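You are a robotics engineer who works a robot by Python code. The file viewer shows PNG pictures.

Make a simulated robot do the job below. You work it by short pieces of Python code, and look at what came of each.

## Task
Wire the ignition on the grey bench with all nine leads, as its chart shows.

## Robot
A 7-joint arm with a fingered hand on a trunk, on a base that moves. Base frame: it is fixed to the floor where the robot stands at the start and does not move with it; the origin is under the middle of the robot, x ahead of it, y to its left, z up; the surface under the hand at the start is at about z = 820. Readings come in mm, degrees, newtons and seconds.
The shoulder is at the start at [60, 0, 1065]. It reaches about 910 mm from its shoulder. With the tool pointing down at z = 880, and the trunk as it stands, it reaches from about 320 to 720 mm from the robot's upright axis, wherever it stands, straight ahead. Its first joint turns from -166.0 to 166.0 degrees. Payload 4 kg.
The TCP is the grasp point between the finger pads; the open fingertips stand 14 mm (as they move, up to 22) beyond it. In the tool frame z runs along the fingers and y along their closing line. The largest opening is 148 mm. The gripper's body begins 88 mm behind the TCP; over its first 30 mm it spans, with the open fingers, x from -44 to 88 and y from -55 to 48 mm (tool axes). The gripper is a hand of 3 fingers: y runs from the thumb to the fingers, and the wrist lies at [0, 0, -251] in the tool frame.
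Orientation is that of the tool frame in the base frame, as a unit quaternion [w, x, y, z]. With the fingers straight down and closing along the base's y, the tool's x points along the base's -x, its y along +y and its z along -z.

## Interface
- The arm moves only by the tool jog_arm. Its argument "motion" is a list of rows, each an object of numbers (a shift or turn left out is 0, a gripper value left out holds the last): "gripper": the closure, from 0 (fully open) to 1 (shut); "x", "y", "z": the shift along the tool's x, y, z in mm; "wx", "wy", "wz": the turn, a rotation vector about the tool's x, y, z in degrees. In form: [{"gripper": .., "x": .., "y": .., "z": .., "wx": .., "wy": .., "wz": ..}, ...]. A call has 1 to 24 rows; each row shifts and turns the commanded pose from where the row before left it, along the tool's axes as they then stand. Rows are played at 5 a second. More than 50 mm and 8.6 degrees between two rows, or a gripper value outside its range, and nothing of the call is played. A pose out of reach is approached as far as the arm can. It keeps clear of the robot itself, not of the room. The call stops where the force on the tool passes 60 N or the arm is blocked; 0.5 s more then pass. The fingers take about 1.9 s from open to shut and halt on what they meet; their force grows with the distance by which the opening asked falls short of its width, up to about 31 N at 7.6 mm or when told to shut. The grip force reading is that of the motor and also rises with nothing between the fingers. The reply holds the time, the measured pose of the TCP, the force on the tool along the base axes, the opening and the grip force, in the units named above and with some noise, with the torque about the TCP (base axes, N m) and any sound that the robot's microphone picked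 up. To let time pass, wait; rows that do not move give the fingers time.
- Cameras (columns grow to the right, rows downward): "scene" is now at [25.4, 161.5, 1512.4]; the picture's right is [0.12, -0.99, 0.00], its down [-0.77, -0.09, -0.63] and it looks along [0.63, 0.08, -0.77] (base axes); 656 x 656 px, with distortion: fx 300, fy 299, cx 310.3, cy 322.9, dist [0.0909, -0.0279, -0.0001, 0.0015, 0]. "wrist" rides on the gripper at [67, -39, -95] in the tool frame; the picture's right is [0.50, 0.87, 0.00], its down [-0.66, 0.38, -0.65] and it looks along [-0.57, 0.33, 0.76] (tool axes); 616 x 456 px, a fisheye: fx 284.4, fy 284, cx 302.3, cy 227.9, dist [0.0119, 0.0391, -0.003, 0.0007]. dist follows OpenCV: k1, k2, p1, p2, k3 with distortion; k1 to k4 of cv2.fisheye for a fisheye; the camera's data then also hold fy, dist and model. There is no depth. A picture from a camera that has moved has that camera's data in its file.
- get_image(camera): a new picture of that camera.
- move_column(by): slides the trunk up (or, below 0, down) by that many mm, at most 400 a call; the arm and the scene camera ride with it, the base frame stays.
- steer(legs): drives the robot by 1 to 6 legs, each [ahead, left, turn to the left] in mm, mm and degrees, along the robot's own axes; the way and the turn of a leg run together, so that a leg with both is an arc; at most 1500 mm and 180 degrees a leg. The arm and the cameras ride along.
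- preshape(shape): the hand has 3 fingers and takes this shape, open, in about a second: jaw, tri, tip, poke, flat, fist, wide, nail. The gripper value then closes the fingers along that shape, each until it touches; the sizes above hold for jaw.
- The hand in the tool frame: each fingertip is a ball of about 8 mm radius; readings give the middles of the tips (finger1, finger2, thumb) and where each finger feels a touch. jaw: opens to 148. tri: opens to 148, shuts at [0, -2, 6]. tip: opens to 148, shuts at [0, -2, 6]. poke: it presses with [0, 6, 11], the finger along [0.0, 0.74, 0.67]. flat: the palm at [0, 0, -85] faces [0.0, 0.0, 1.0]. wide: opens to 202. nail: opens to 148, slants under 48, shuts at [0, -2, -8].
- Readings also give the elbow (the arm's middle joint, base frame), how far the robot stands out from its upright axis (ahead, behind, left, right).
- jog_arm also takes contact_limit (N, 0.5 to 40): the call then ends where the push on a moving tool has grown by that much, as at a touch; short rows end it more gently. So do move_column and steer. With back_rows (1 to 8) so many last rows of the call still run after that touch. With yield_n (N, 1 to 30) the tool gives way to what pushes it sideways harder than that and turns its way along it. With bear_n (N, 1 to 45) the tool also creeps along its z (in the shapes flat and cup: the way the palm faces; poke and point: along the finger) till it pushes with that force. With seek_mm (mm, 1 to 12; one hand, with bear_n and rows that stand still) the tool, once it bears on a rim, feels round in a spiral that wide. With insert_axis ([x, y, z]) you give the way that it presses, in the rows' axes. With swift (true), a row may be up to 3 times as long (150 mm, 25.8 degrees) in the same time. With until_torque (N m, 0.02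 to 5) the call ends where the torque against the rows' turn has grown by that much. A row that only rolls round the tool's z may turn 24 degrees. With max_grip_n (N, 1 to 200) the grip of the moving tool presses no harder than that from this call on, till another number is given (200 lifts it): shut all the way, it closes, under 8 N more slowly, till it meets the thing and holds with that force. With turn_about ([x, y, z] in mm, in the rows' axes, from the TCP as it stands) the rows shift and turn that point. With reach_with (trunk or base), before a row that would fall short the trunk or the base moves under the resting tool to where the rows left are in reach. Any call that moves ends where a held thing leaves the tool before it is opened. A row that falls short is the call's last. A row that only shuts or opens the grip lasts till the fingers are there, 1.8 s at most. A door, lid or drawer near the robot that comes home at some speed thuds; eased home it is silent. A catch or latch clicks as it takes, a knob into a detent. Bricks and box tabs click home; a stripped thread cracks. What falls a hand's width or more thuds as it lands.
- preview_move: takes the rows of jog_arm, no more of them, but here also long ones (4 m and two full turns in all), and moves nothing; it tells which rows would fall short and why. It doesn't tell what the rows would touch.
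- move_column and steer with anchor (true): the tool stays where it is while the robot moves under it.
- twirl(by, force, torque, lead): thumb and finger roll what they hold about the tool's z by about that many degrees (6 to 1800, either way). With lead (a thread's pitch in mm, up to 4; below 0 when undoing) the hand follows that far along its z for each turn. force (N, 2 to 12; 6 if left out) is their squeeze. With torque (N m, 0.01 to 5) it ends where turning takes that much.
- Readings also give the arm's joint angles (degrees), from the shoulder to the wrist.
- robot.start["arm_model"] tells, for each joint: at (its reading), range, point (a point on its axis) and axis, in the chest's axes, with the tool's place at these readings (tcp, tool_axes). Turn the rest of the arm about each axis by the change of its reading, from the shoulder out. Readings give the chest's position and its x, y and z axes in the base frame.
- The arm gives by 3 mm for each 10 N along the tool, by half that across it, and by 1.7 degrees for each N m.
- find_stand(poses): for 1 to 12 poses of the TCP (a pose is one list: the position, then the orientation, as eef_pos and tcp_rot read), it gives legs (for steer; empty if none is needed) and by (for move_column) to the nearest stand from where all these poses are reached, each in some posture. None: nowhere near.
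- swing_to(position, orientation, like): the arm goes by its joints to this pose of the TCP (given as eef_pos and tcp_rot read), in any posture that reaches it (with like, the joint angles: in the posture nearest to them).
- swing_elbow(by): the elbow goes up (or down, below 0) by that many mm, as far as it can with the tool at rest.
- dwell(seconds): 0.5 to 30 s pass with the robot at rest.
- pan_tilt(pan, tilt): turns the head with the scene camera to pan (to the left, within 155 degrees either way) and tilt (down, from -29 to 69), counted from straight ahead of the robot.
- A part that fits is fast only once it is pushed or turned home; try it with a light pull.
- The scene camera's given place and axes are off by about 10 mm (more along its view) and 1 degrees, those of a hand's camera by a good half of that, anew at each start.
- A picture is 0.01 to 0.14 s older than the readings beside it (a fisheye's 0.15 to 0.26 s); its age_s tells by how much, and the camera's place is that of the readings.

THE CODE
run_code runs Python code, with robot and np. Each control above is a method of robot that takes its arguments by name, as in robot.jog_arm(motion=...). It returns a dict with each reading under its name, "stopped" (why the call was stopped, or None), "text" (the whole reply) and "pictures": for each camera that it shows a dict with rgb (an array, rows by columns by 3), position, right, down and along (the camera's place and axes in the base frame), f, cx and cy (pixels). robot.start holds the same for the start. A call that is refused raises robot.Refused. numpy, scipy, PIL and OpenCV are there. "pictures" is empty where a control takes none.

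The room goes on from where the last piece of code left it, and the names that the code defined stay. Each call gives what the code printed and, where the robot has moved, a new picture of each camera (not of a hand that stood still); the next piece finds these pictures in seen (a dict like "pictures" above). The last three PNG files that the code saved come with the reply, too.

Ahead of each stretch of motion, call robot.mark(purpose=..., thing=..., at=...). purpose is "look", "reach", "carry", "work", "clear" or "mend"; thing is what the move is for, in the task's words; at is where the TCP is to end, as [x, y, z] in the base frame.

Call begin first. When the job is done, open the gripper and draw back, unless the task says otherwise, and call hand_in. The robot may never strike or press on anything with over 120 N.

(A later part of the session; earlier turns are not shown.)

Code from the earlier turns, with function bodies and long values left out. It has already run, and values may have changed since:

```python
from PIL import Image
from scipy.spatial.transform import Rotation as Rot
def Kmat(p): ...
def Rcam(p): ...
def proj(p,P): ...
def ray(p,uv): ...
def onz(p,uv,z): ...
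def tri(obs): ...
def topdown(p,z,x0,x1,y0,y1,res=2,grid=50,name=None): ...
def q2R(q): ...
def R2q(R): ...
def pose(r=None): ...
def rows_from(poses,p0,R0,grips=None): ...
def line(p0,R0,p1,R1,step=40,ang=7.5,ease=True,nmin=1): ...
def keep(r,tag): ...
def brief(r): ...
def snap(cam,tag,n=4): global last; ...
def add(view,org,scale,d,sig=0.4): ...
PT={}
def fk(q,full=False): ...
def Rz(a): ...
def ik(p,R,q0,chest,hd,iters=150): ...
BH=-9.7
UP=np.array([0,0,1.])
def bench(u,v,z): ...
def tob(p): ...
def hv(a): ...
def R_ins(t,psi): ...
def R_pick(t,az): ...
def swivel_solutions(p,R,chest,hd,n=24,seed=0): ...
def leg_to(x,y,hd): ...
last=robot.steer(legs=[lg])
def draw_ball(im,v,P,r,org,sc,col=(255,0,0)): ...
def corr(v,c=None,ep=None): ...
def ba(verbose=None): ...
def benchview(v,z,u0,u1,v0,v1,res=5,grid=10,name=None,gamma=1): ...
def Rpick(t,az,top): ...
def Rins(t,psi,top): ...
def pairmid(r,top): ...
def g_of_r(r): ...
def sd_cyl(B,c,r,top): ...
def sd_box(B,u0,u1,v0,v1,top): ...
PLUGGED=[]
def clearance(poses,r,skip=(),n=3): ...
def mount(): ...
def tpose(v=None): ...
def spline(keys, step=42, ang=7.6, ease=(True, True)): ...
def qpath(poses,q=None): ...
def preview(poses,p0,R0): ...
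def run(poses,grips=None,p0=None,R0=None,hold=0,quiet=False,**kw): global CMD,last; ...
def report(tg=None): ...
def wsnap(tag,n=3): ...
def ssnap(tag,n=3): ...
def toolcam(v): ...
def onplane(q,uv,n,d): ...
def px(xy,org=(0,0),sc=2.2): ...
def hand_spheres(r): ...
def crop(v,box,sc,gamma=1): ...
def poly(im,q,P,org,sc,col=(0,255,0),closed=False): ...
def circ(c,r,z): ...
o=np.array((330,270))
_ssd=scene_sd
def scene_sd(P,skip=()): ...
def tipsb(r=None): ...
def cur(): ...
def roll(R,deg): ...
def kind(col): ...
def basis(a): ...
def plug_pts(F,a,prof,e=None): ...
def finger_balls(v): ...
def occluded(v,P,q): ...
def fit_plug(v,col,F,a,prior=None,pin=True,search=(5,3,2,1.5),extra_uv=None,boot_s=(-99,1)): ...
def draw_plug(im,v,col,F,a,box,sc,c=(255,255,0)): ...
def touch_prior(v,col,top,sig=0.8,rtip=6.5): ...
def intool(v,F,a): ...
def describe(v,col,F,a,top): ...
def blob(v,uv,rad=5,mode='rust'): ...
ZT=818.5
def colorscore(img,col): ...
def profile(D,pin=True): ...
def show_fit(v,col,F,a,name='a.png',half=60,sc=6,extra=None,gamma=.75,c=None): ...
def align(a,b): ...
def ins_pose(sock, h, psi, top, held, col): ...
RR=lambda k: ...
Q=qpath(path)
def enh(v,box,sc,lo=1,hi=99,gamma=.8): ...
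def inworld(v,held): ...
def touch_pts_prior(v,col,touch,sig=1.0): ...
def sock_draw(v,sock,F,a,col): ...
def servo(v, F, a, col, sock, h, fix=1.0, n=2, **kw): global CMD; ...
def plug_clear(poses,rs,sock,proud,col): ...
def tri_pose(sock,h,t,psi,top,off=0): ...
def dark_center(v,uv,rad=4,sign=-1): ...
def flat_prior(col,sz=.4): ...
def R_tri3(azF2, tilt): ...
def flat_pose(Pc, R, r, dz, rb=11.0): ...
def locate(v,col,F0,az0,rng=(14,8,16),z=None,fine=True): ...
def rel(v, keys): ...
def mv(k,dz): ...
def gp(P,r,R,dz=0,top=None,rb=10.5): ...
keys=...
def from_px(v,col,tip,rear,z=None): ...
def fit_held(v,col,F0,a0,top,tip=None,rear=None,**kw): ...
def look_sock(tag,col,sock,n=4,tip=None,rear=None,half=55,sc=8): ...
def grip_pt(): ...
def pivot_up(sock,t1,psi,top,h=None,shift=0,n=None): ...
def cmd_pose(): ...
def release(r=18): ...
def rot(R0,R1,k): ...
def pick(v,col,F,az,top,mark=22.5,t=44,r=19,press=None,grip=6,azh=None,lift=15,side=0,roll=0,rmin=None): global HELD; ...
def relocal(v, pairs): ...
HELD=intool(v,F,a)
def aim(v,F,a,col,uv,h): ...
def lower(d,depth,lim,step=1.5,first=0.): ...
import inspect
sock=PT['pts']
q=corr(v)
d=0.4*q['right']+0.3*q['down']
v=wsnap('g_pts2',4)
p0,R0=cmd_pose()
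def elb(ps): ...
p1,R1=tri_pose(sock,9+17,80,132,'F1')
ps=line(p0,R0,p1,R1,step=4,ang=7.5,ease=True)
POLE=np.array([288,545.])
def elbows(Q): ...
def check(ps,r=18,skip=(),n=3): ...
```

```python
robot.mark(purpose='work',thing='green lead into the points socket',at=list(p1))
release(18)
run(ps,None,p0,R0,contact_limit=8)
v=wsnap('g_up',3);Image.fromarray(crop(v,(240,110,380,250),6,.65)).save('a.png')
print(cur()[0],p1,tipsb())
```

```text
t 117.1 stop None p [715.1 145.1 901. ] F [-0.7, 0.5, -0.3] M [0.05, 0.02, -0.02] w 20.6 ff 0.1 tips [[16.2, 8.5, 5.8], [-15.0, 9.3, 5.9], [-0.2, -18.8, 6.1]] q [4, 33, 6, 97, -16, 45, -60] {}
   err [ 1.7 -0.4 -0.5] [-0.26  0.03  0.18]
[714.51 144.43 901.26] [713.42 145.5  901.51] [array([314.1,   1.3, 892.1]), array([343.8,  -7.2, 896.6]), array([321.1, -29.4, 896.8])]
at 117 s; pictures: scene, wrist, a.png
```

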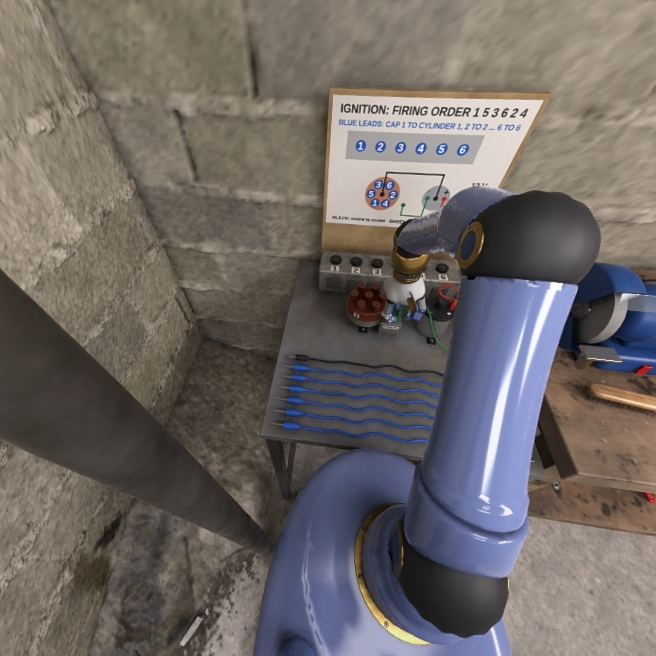

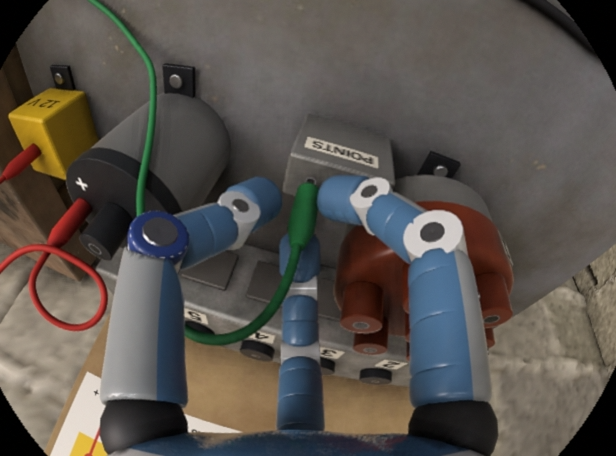

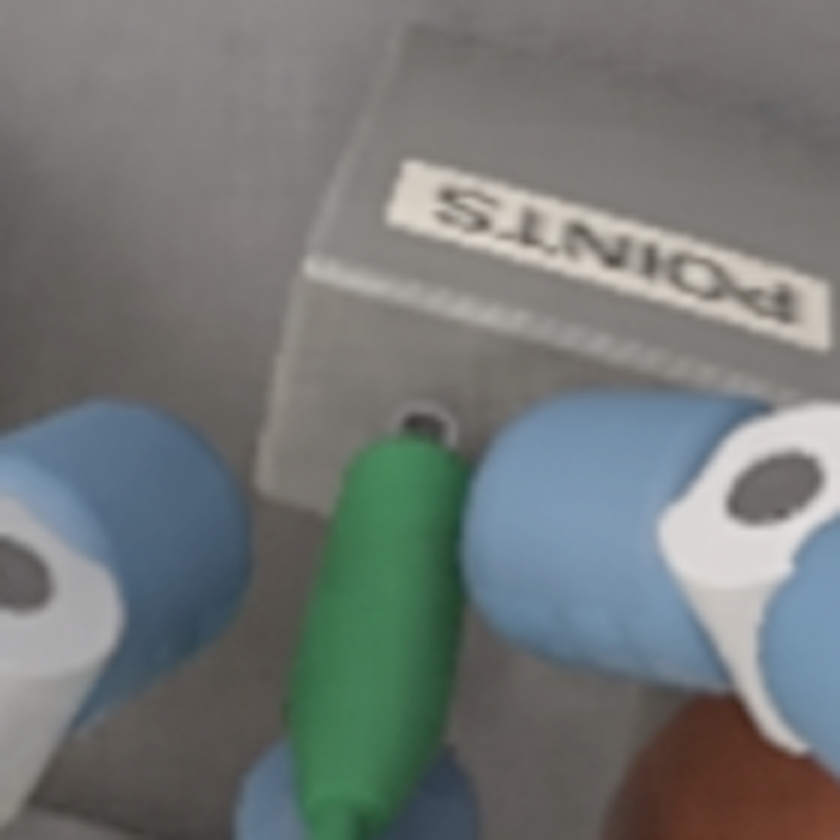

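```python
def stand_fit(v,col,sock,proud,show=True,name='a.png'):
    # plug standing in the socket: prior = axis through socket mouth, near upright
    def pr(F,a):
        s=(sock[2]-F[2])/a[2];M=F+s*a
        return np.r_[(M[:2]-sock[:2])/1.5,a[:2]/0.05,(F[2]-sock[2]-proud)/3]
    F,a,info=fit_plug(v,col,sock+UP*proud,-UP,pr,pin=False,search=(6,4,3,2,1.5))
    C=v['tcp']+v['R']@[0,0,6.];s=(C-F)@a;off=F+s*a-C
    print(info,'F-sock',(F-sock).round(1),'a',a.round(2),'grip at',round(-s,1),'offset',off.round(1),'tool',(v['R'].T@off).round(1))
    if show: show_fit(v,col,F,a,half=70,sc=5,gamma=.65)
    return F,a,off
F,a,off=stand_fit(v,'green',sock,8)
```

```text
(66, 0.27) F-sock [ 3.  -0.3  4.7] a [ 0.01 -0.   -1.  ] grip at 20.8 offset [1.2 0.2 0. ] tool [-0.9  0.8  0.1]
box (np.int64(235), np.int64(134), np.int64(375), np.int64(274)) sc 5
at 117 s; pictures: a.png
```

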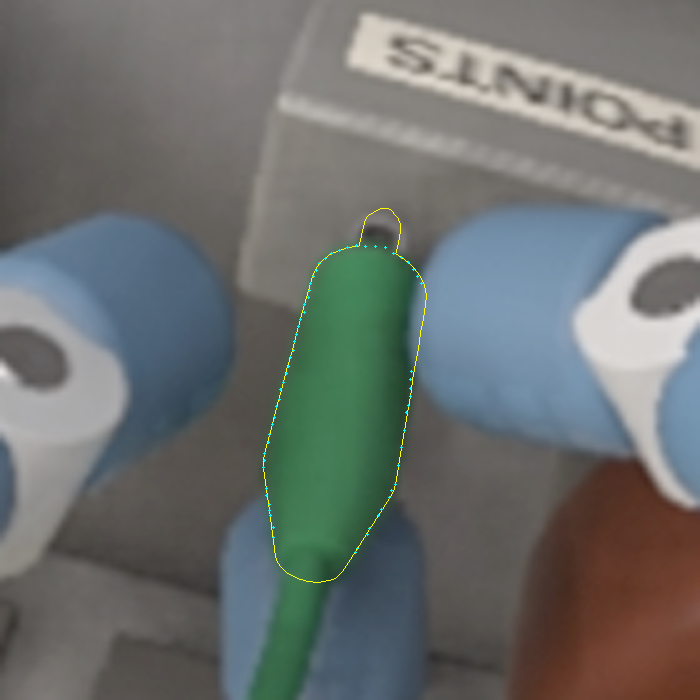

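```python
def press_home(off,depth,lim=22,r0=18):
    p0,R0=cmd_pose();p1=p0+off
    run([(p1,R0),(p1,R0),(p1,R0)],[g_of_r(r0-3.5),1,1],p0,R0,max_grip_n=200,quiet=True);print('shut',last['force'],last['finger_force'],last['touch'])
    n=int(np.ceil(depth/2))
    run([(p1-[0,0,2*(i+1)],R0) for i in range(n)],contact_limit=lim);print([l for l in last['text'].split('\n') if 'hear' in l],'moved',(cur()[0]-p1).round(1))
press_home(np.array([0.8,0.2,-2]),18)
v=wsnap('g_in',3);Image.fromarray(crop(v,(240,110,380,250),6,.65)).save('a.png')
```

```text
shut [-2.3, -0.4, -0.1] 31.2 [[7.9, 5.7, 4.3], [-4.8, 5.8, 3.6], [-1.3, -1.1, 4.6]]
t 120.8 stop stopped in row 8: the force on the tool changed by as much as was asked; the commanded pose now lies on the row's line, as far along as the tool got p [714.8 145.8 896.9] F [-2.9, 0.7, 3.1] M [0.04, 0.1, 0.0] w 11.1 ff 30.8 tips [[11.7, 4.4, 4.3], [-8.6, 4.4, 3.0], [0.1, -3.4, 1.8]] q [3, 34, 6, 97, -16, 44, -59] {'touch': [[8.0, 5.5, 6.4], [-3.9, 4.6, 2.1], [-0.4, 0.3, 3.2]], 'stopped in row 8': "the force on the tool changed by as much as was asked; the commanded pose now lies on the row's line, as far along as the tool got"}
   err [ 0.8 -0.4 14.7] [ 0.17  0.05 -0.02]
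[] moved [ 0.6  0.2 -2.8]
at 121 s; pictures: scene, wrist, a.png
```

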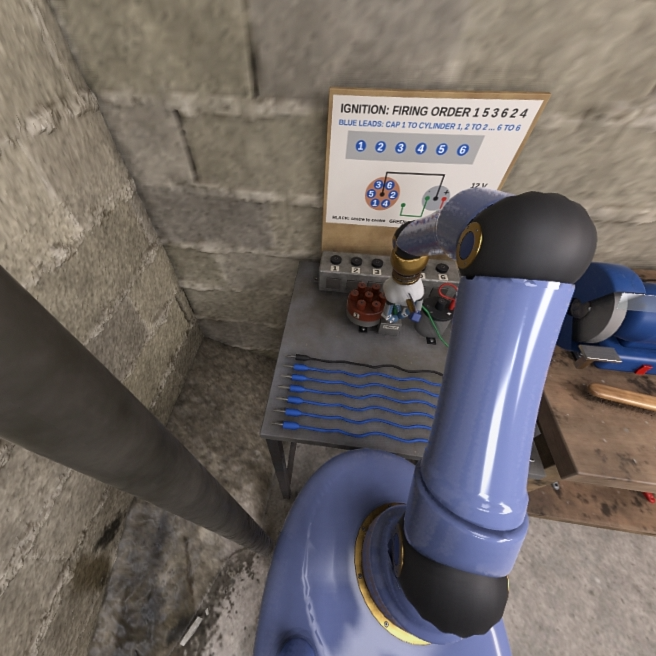

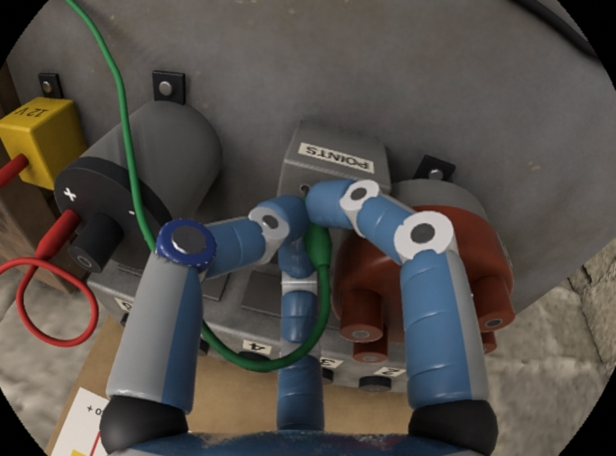

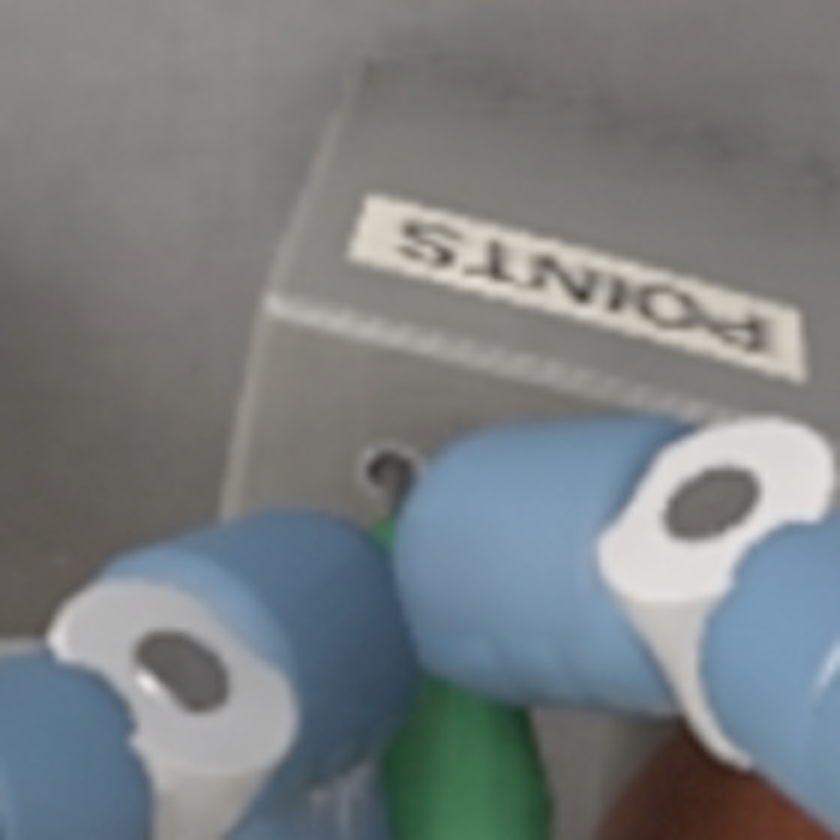

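```python
print(last['text'])
print(v['tips'],v['tcp'])
Image.fromarray(crop(v,(270,165,360,300),7,.6)).save('b.png')
q=corr(v)
T=[v['tcp']+v['R']@np.array(t) for t in v['tips']]
G=v['tcp']+v['R']@np.array([1.7,5,4.])
M=onz(q,px((392,468),(240,110),6),sock[2])
a0=(M-G)/np.linalg.norm(M-G);print('mouth',M-sock,'a0',a0,np.linalg.norm(M-G))
def pr(F,a):
    d=lambda P:np.linalg.norm(np.cross(P-F,a))
    return np.array([d(M)/1.0,(d(T[0])-10)/1.5,(d(T[1])-10)/1.5,(d(T[2])-10)/1.5])
F,a,info=fit_plug(v,'green',M-12*a0,a0,pr,search=(6,4,3,2,1.5));print(info,F-M,a,'tool',intool(v,F,a));show_fit(v,'green',F,a,half=70,sc=5,gamma=.65)
```

```text
clock: 120.8
eef_pos: [714.5, 147.0, 897.9]
tcp_rot: [0.062, 0.237, 0.968, -0.061]
force: [-2.9, 0.7, 3.1]
moment: [0.04, 0.1, 0.0]
gripper_width: 11.1
finger_force: 30.8
shape: jaw
fingertips: [[11.7, 4.4, 4.3], [-8.6, 4.4, 3.0], [0.1, -3.4, 1.8]]
touch: [[8.0, 5.5, 6.4], [-3.9, 4.6, 2.1], [-0.4, 0.3, 3.2]]
joint angles: [3.4, 33.5, 6.5, 97.1, -16.3, 44.4, -59.3]
elbow: [422.6, 207.0, 1327.3]
joints allow a turn about the tool's z of: [290.0, -140.0]
trunk travel left (down, up): [-500.0, 90.0]
robot x, y, heading: [156.2, 264.4, -9.8]
stands out: [626.0, 340.0, 336.0, 316.0]
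chest position: [151.4, 264.8, 1064.5]
chest axes: [[0.9855, -0.1696, 0.0004], [0.1696, 0.9855, -0.0001], [-0.0003, 0.0001, 1.0]]
head pan, tilt: [6.9, 50.7]
stopped in row 8: the force on the tool changed by as much as was asked; the commanded pose now lies on the row's line, as far along as the tool got
[[11.7  4.4  4.3]
 [-8.6  4.4  3. ]
 [ 0.1 -3.4  1.8]] [714.78 145.85 896.9 ]
mouth [ 0.35 -1.34  0.  ] a0 [-0.07 -0.3  -0.95] 23.80507511359681
(33, 0.35) [ 1.8   3.3  10.25] [-0.03 -0.29 -0.96] tool (array([ 1.71,  2.81, 16.8 ]), array([ 0.04, -0.18,  0.98]))
box (np.int64(241), np.int64(148), np.int64(381), np.int64(288)) sc 5
at 121 s; pictures: b.png, a.png
```

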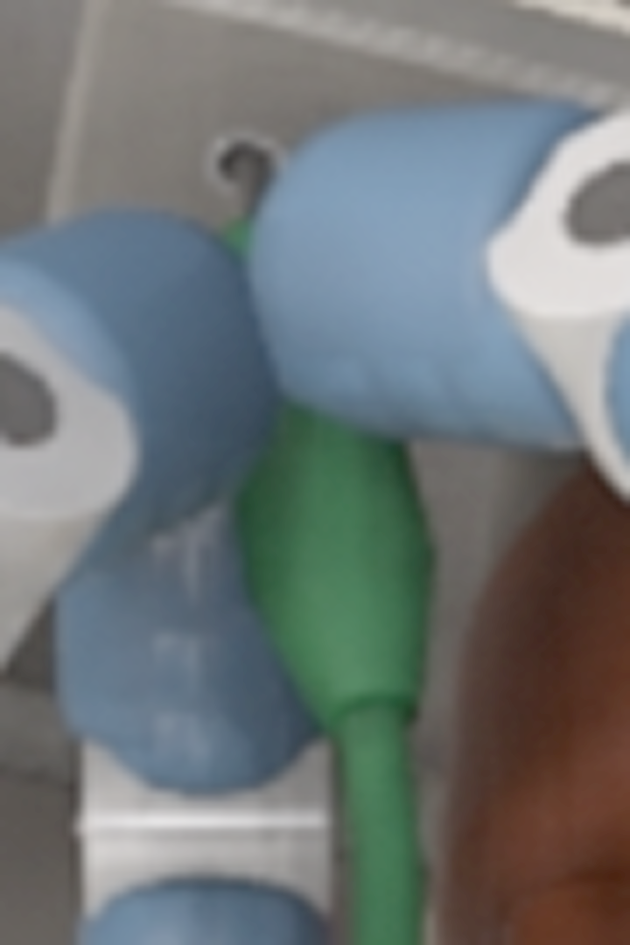

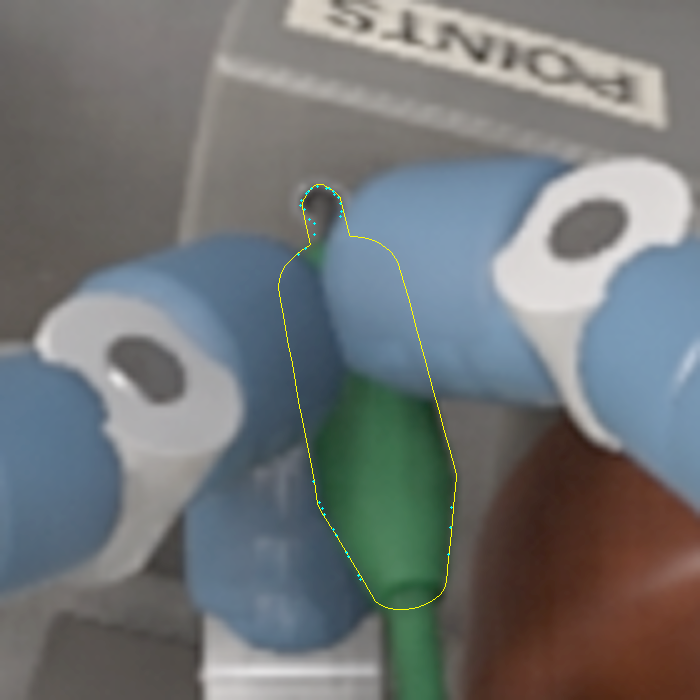

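```python
p0,R0=cur();A=align(a,-UP);Mp=F+11*a
p1=Mp+A@(p0-Mp);R1=A@R0
ps=[]
for k in (.2,.5,.8,1):
    Ak=Rot.from_rotvec(k*Rot.from_matrix(A).as_rotvec()).as_matrix();ps.append((Mp+Ak@(p0-Mp),Ak@R0))
check(ps+[(p1-[0,0,11],R1)],11)
robot.mark(purpose='mend',thing='green lead in the points socket',at=list(p1))
run(ps,None,p0,R0,contact_limit=10)
v=wsnap('g_in2',3)
G=v['tcp']+v['R']@np.array([1.7,5,4.]);T=[v['tcp']+v['R']@np.array(t) for t in v['tips']]
Image.fromarray(crop(v,(240,110,380,300),5,.65)).save('a.png')
```

```text
n 5 q end [ 20.  37.  17.  94.  -1.  45. -78.   0.] qmin [  7.  34.   9.  94. -13.  44. -78.] qmax [ 21.  37.  17.  96.  -1.  47. -63.   0.] pole min 372.0 end 418.0 elbow [ 416.  147. 1311.]
[('ptsb', (0.7, 4, 0)), ('twc2', (14.3, 0, 19)), ('coilb', (16.5, 4, 4))]
t 122.0 stop None p [712.5 137.6 895.7] F [-0.7, 1.3, 3.3] M [0.06, 0.04, 0.01] w 11.0 ff 30.7 tips [[11.7, 4.4, 4.3], [-8.1, 3.8, 3.4], [0.1, -3.4, 1.8]] q [21, 36, 18, 94, -1, 47, -78] {'touch': [[6.5, 5.3, 5.4], [-3.5, 5.3, 2.6], [0.7, 1.5, 2.9]]}
   err [-1.4 -0.5 -1.3] [-0.03  0.09  0.08]
at 122 s; pictures: scene, wrist, a.png
```

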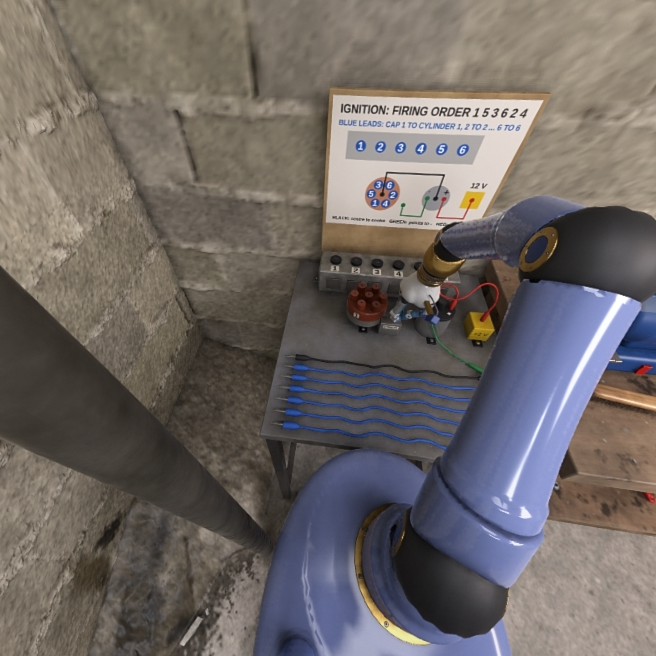

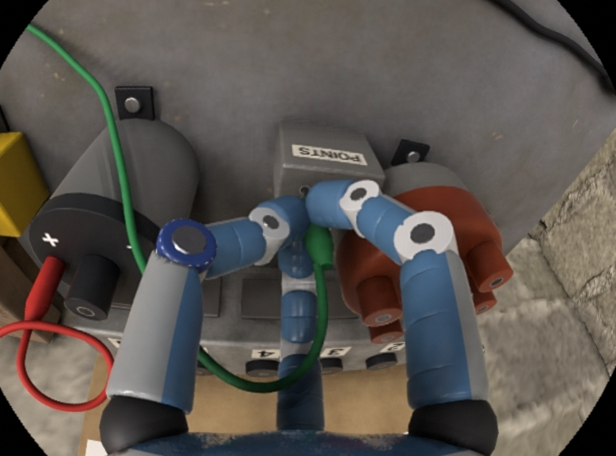

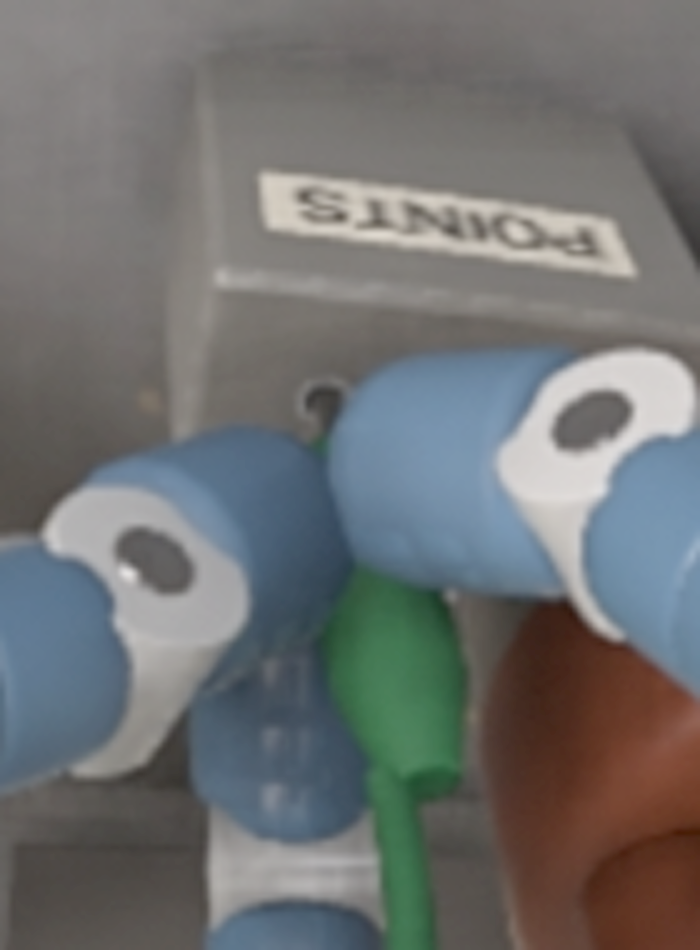

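```python
p0,R0=cmd_pose();pa=cur()[0]
robot.mark(purpose='work',thing='green lead into the points socket',at=list(p0-[0,0,11]))
run([(p0-[0,0,1.5*(i+1)],R0) for i in range(12)],contact_limit=18);print([l for l in last['text'].split('\n') if 'hear' in l],'moved',(cur()[0]-pa).round(1))
v=wsnap('g_in3',3);Image.fromarray(crop(v,(240,110,380,300),5,.65)).save('a.png')
```

```text
t 124.8 stop stopped in row 12: the force on the tool changed by as much as was asked; the commanded pose now lies on the row's line, as far along as the tool got p [712.2 138.5 885.1] F [-2.8, 1.2, 4.0] M [0.08, 0.01, 0.05] w 11.5 ff 30.8 tips [[12.3, 4.2, 2.8], [-7.8, 4.0, 2.3], [0.4, -3.1, 1.2]] q [21, 37, 18, 95, 0, 45, -78] {'touch': [[6.4, 4.8, 5.9], [-3.5, 4.5, 3.1], [0.0, 2.1, 2.4]], 'heard': 'snap', 'stopped in row 12': "the force on the tool changed by as much as was asked; the commanded pose now lies on the row's line, as far along as the tool got"}
   err [-1.4  0.9  8.2] [ 0.6  -0.33 -0.02]
['heard: snap'] moved [ -0.4  -0.7 -10. ]
at 125 s; pictures: scene, wrist, a.png
```

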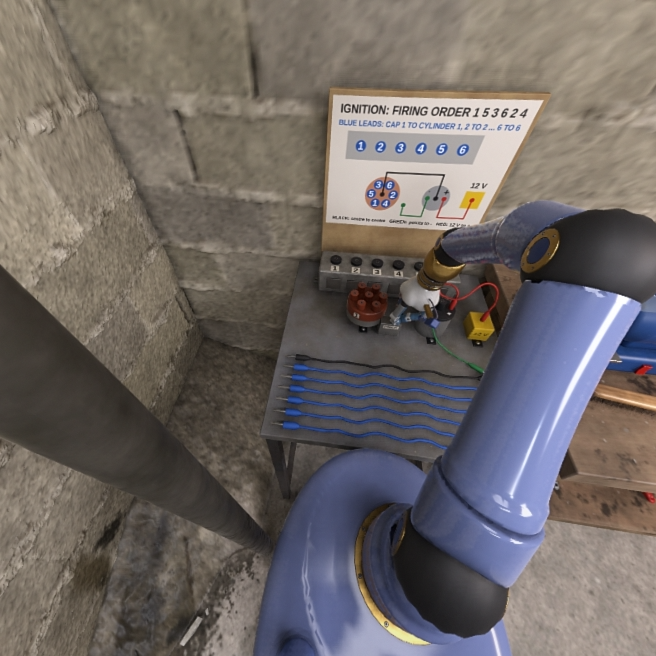

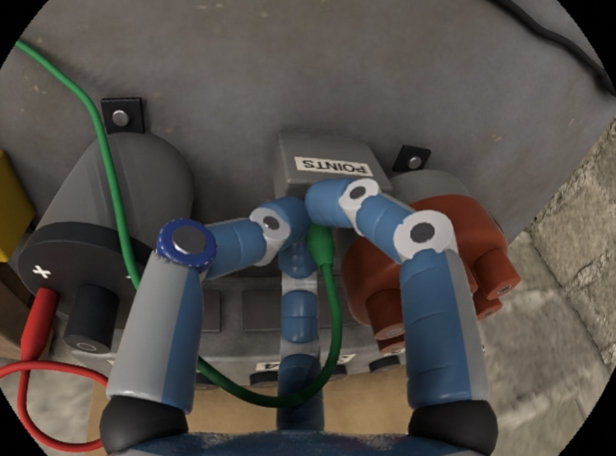

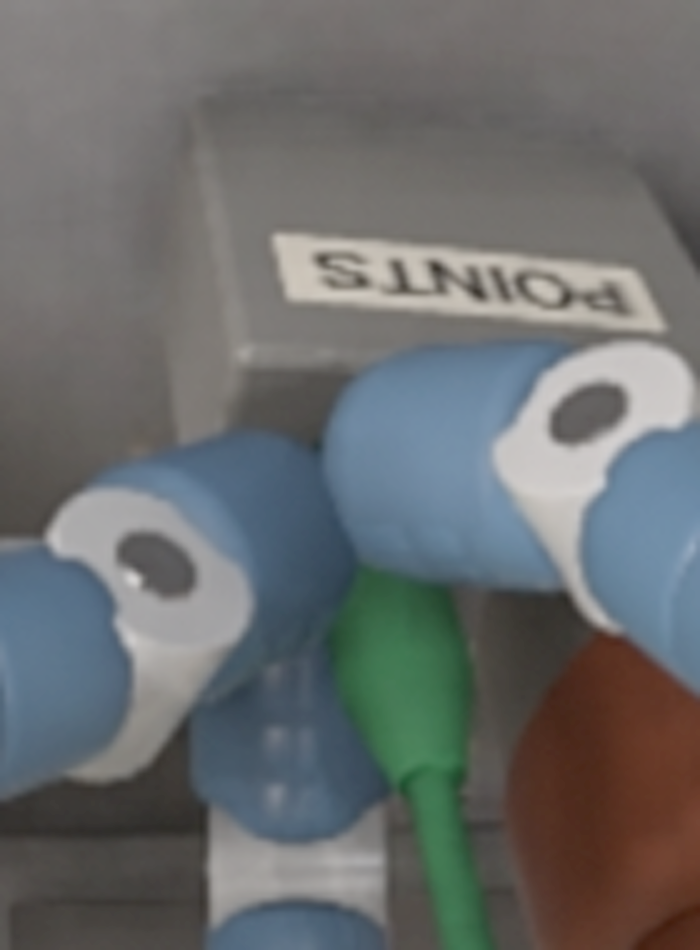

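```python
PLUGGED.append('pts')
s=ssnap('s_g2')
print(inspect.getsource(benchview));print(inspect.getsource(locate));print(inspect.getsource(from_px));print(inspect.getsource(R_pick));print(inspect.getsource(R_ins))
Image.fromarray(crop(s,(420,320,520,400),8,.7)).save('a.png')
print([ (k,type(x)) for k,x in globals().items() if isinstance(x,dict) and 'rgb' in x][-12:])
```

```text
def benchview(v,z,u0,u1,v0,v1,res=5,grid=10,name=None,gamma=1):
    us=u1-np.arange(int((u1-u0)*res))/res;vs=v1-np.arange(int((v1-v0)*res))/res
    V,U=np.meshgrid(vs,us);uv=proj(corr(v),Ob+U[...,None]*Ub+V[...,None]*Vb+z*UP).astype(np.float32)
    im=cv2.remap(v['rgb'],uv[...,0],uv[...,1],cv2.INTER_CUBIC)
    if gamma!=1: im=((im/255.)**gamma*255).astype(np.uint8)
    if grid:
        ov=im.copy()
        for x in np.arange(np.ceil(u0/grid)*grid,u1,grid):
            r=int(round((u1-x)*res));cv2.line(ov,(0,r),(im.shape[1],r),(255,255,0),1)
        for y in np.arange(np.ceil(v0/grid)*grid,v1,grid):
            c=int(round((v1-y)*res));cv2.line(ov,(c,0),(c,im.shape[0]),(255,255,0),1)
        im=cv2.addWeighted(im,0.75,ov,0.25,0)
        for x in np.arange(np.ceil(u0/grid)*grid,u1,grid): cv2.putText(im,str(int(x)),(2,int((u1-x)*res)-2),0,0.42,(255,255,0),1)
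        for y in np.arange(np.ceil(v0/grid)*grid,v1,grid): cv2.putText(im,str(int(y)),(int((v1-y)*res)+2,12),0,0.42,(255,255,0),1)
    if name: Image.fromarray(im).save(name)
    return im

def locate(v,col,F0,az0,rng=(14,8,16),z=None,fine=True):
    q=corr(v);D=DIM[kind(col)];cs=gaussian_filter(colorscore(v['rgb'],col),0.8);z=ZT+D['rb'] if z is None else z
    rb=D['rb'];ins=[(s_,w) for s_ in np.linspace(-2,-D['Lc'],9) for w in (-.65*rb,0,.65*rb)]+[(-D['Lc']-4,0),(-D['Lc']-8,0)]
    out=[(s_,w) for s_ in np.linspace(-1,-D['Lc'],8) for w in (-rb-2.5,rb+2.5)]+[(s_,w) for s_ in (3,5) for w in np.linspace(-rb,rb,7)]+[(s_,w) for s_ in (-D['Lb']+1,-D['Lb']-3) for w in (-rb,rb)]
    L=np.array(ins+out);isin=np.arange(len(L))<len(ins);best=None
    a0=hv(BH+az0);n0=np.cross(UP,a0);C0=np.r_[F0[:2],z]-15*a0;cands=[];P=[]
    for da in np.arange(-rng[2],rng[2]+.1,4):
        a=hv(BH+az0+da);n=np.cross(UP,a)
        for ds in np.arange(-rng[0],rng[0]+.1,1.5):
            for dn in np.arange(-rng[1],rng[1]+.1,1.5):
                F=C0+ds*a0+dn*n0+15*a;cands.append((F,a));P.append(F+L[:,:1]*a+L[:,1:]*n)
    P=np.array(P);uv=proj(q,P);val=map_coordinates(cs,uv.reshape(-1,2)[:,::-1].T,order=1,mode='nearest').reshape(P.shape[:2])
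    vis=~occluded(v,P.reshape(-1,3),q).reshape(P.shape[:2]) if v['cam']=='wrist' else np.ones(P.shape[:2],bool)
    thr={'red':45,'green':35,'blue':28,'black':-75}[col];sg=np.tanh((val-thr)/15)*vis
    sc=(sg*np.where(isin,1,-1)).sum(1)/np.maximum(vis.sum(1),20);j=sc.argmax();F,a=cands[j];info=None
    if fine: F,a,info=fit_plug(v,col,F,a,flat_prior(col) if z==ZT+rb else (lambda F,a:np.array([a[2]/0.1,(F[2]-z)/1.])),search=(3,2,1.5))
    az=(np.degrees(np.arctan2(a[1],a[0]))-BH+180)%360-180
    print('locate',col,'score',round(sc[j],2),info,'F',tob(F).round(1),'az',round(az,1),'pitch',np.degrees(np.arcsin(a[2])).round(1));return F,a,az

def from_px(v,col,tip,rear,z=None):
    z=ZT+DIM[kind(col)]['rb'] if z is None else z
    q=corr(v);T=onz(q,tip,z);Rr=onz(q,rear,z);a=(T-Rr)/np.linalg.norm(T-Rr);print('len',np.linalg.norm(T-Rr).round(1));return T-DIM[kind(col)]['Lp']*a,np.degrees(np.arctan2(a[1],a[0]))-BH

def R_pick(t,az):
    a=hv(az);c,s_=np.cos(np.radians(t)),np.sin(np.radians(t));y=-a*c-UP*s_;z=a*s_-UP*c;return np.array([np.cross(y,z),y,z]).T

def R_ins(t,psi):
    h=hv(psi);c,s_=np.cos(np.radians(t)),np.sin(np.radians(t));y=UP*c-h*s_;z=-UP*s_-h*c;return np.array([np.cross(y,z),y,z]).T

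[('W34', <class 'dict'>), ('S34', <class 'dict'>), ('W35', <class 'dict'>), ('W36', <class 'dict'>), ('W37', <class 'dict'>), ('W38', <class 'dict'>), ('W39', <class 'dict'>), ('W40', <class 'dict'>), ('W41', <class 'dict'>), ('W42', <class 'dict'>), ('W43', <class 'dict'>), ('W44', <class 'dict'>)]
at 125 s; pictures: a.png
```

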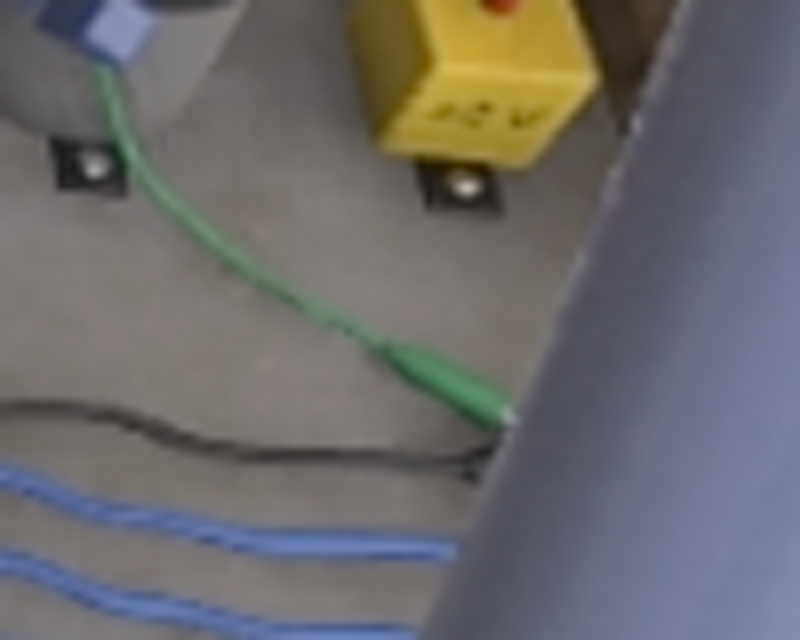

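```python
q=corr(s)
fr=onz(q,px((505,412),(420,320),8),ZT+6);re=onz(q,px((385,350),(420,320),8),ZT+6);print(tob(fr),tob(re),np.linalg.norm(fr-re))
az0=np.degrees(np.arctan2(*(fr-re)[1::-1]))-BH
F,a,az=locate(s,'green',fr,az0,rng=(6,4,12))
benchview(s,ZT+6,150,300,-290,-120,res=5,name='a.png',gamma=.7)
Rg=Rpick(44,BH+az,'T');C=F-22*a
p0,R0=cmd_pose()
keys=[(p0,R0),(p0+[0,0,60],R0),(bench(270,-110,960),rot(R0,Rg,.55)),(gp(C,19,Rg,40,'T'),Rg),(gp(C,19,Rg,12,'T'),Rg)]
print([tob(k[0]).round(0) for k in keys])
ps=spline(keys);check(ps,19)
```

```text
[ 222.04 -228.53  824.5 ] [ 240.45 -197.02  824.5 ] 36.491460184577534
locate green score 0.77 (38, 0.31) F [ 221.6 -226.3  824.5] az -125.0 pitch -0.1
Traceback (most recent call last):
  File "code91", line 7, in <module>
    p0,R0=cmd_pose()
          ~~~~~~~~^^
  File "code72", line 5, in cmd_pose
    txt=robot.preview_move(motion=[{'x':0.}])['text'];T=np.array(json.loads(re.search(r'\[\[.*\]\]',txt).group(0)))
                                                                            ^^^^^^^^^
AttributeError: 'numpy.ndarray' object has no attribute 'search'
at 125 s; pictures: scene, wrist, a.png
```

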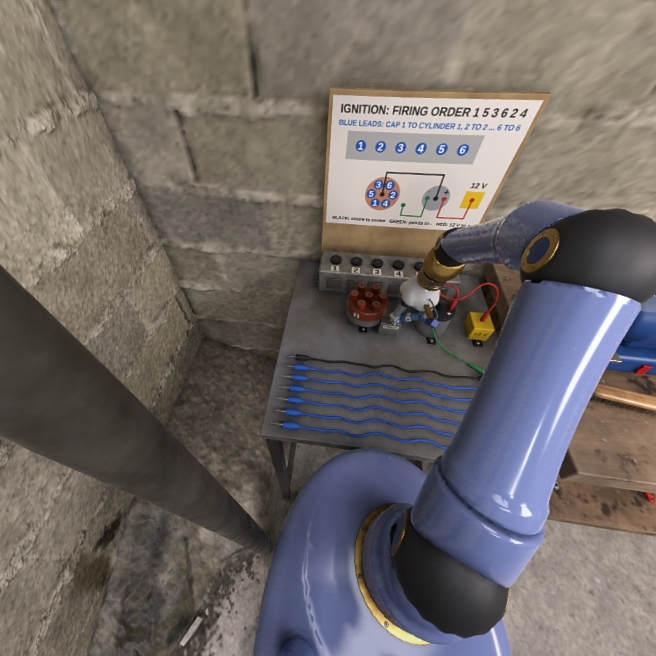

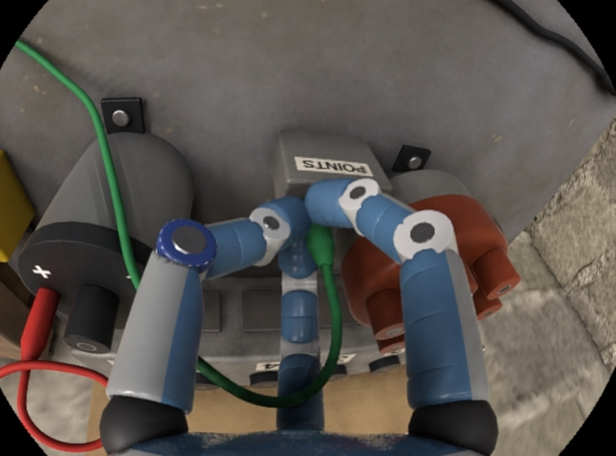

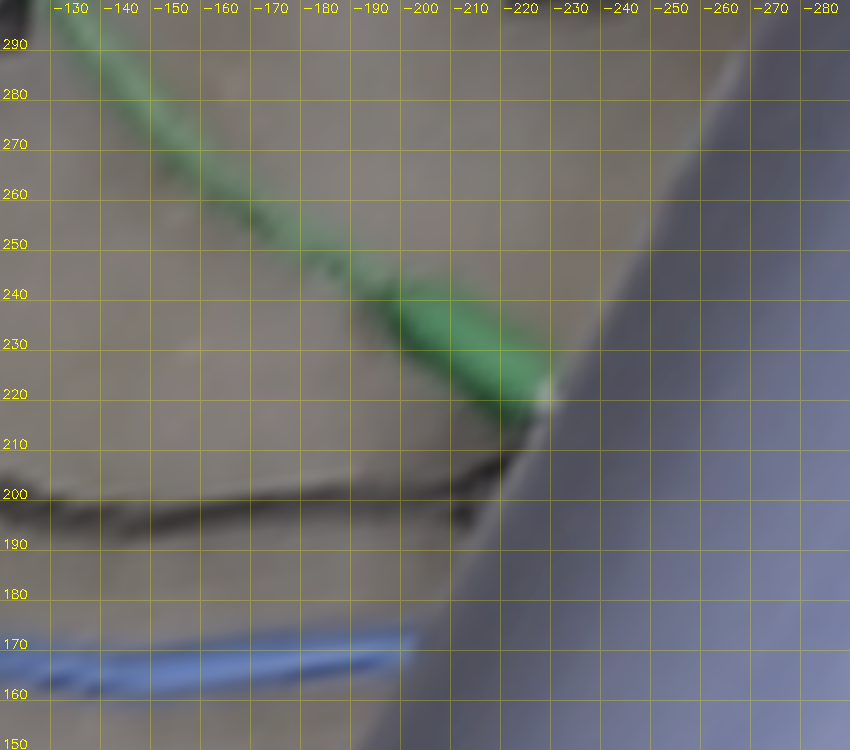

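```python
import re
p0,R0=cmd_pose()
for azh in (-122,-112,-104):
    Rg=Rpick(44,BH+azh,'T');C=F-22*a
    keys=[(p0,R0),(p0+[0,0,60],R0),(bench(270,-100,965),rot(R0,Rg,.5)),(gp(C,19,Rg,45,'T'),Rg),(gp(C,19,Rg,12,'T'),Rg)]
    ps=spline(keys);check(ps,19);print(clearance([(gp(C,19,Rg,-5,'T'),Rg)],14))
print([tob(k[0]).round(0) for k in keys])
```

```text
n 11 q end [  4.  50.  -6.  89. -39.  67. -43.   0.] qmin [  4.  29.  -6.  89. -39.  48. -78.] qmax [ 22.  50.  19.  94.   0.  69. -43.   0.] pole min 371.0 end 411.0 elbow [ 483.  184. 1253.]
[('plpts', (-0.3, 0, 8)), ('coilb', (4.8, 10, 24)), ('table', (14.5, 10, 8))]
[('coilb', (-5.0, 0, 25)), ('table', (-0.8, 0, 8)), ('twcoil', (16.7, 0, 25))]
n 11 q end [  3.  47.  -6.  97. -45.  59. -44.   0.] qmin [  3.  28.  -6.  90. -45.  48. -78.] qmax [ 22.  47.  19.  98.   0.  64. -44.   0.] pole min 366.0 end 398.0 elbow [ 473.  193. 1269.]
[('plpts', (-0.3, 0, 8)), ('coilb', (13.1, 10, 24)), ('table', (14.5, 10, 8))]
[('table', (-0.8, 0, 8)), ('coilb', (5.3, 0, 25)), ('twcoil', (29.5, 0, 25))]
n 11 q end [  1.  44.  -7. 103. -51.  54. -44.   0.] qmin [  1.  27.  -7.  91. -51.  48. -78.] qmax [ 22.  44.  19. 103.   0.  61. -44.   0.] pole min 362.0 end 388.0 elbow [ 465.  200. 1281.]
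[('plpts', (-0.3, 0, 8)), ('table', (14.5, 10, 8)), ('ptsb', (19.3, 0, 0))]
[('table', (-0.8, 0, 8)), ('coilb', (15.2, 0, 24)), ('twcoil', (41.2, 0, 25))]
[array([326., -19., 884.]), array([326., -19., 944.]), array([ 270., -100.,  965.]), array([ 234., -211.,  885.]), array([ 234., -211.,  852.])]
at 125 s; pictures: scene, wrist
```

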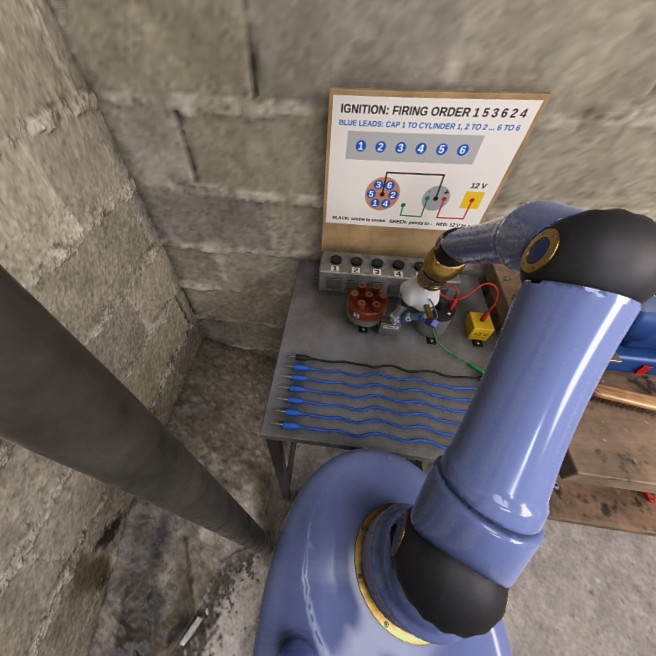

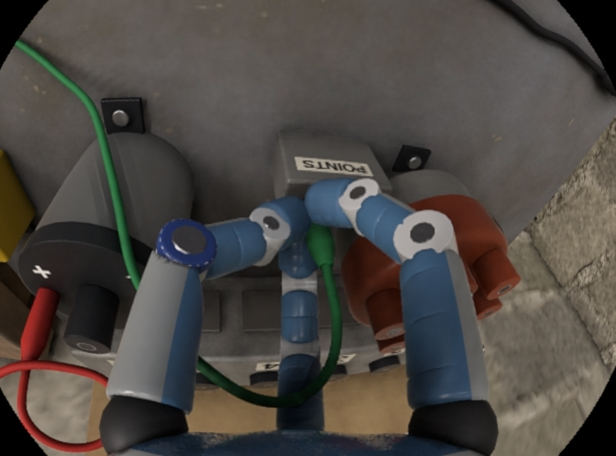

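```python
azh=-108;Rg=Rpick(44,BH+azh,'T');C=F-22*a
robot.mark(purpose='clear',thing='green lead at the points',at=list(p0+[0,5,75]))
release(19)
keys=[(p0,R0),(p0+[0,4,25],R0),(p0+[-3,4,75],R0),(bench(262,-100,965),rot(R0,Rg,.5)),(gp(C,19,Rg,45,'T'),Rg),(gp(C,19,Rg,14,'T'),Rg)]
ps=spline(keys);check(ps,19)
k=3
robot.mark(purpose='reach',thing='green lead, other plug',at=list(ps[-1][0]))
run(ps,None,p0,R0)
v=wsnap('g2_h',3);F,a,az=locate(v,'green',F,az);show_fit(v,'green',F,a,half=80,sc=5,gamma=.65)
```

```text
n 11 q end [  2.  45.  -6. 100. -49.  57. -43.   0.] qmin [  2.  26.  -6.  91. -49.  47. -78.] qmax [ 22.  45.  19. 101.   1.  62. -43.   0.] pole min 362.0 end 394.0 elbow [ 468.  195. 1277.]
[('plpts', (2.6, 0, 8)), ('table', (16.5, 10, 8)), ('coilb', (18.1, 10, 24))]
t 129.6 stop None p [588.1 -35.8 858.5] F [-0.2, -0.6, -0.3] M [-0.02, -0.04, 0.02] w 22.6 ff 0.2 tips [[17.0, 11.0, 5.6], [-16.2, 8.9, 5.9], [-0.3, -19.7, 6.2]] q [2, 44, -6, 100, -49, 57, -44] {}
   err [-2.   0.7  4.6] [-0.29  0.23  0.05]
locate green score 0.9 (11, 0.3) F [ 228.3 -220.5  824.5] az -93.0 pitch -0.1
box (np.int64(261), np.int64(129), np.int64(421), np.int64(289)) sc 5
at 130 s; pictures: scene, wrist, a.png
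```

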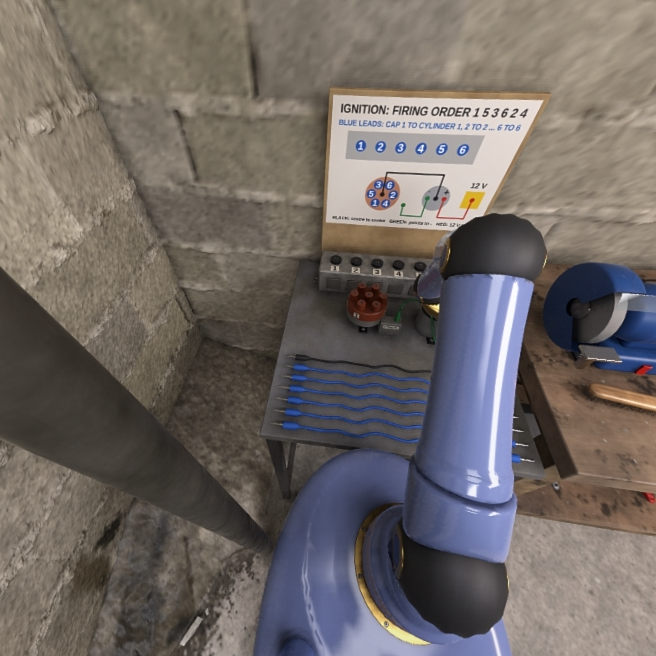

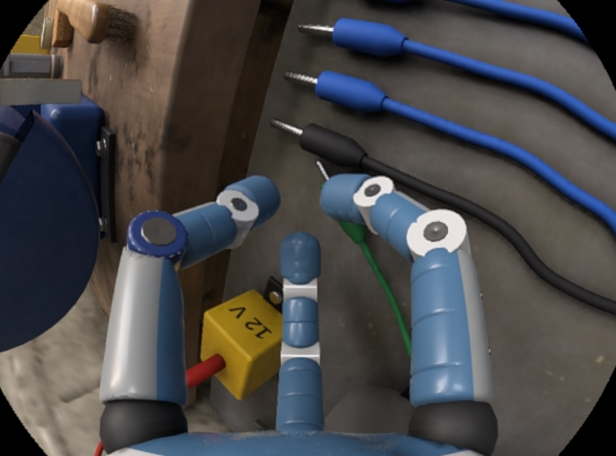

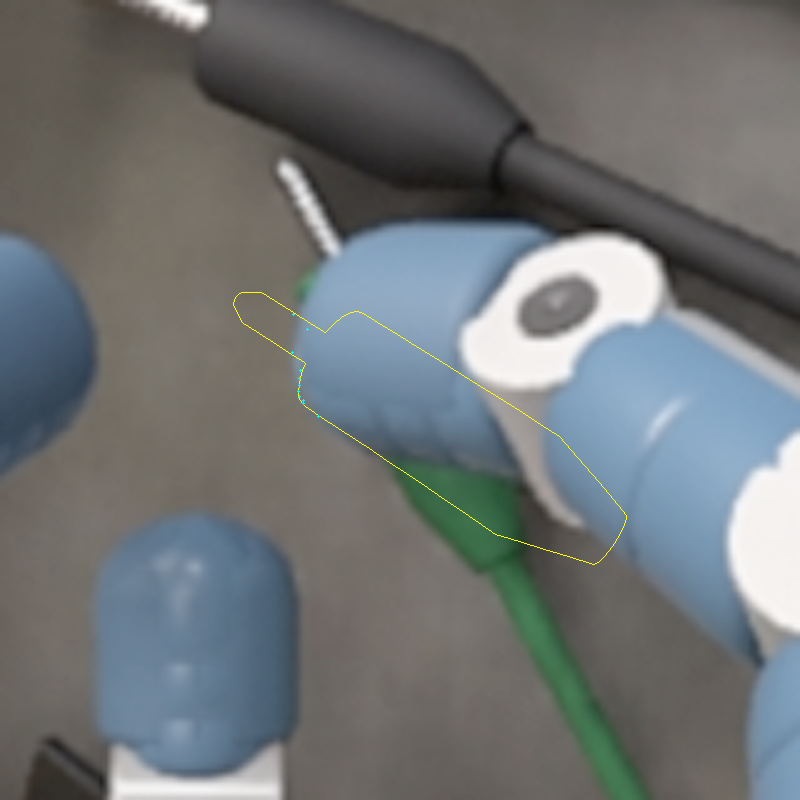

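```python
VG=v
F,az=from_px(v,'green',px((284,160),(261,129),5),px((497,555),(261,129),5));print(tob(F),az)
a=hv(BH+az);show_fit(v,'green',F,a,half=80,sc=5,gamma=.65)
print(tipsb(),tob(v['tcp']),tob(cur()[0]))
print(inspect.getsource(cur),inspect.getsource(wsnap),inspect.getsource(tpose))
for col,u in (('black',199),('blue',170),('blue',140)):
    locate(v,col,bench(u,-246,ZT+8),-90)
```

```text
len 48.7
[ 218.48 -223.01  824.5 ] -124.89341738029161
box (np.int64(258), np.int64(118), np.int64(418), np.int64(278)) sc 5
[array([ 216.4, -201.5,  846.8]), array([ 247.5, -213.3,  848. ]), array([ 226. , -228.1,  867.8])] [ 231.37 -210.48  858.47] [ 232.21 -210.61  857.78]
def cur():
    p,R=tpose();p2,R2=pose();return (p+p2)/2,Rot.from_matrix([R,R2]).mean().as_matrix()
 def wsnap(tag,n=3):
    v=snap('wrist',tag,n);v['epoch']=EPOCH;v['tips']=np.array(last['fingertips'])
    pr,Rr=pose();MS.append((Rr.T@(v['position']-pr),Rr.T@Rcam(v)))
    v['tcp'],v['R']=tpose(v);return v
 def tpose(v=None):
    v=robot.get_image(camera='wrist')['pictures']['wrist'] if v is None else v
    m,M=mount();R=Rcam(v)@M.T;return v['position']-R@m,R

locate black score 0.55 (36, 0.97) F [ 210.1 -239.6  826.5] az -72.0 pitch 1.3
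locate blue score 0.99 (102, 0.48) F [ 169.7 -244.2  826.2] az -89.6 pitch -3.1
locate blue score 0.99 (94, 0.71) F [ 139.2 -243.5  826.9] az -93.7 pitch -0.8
at 130 s; pictures: a.png
```

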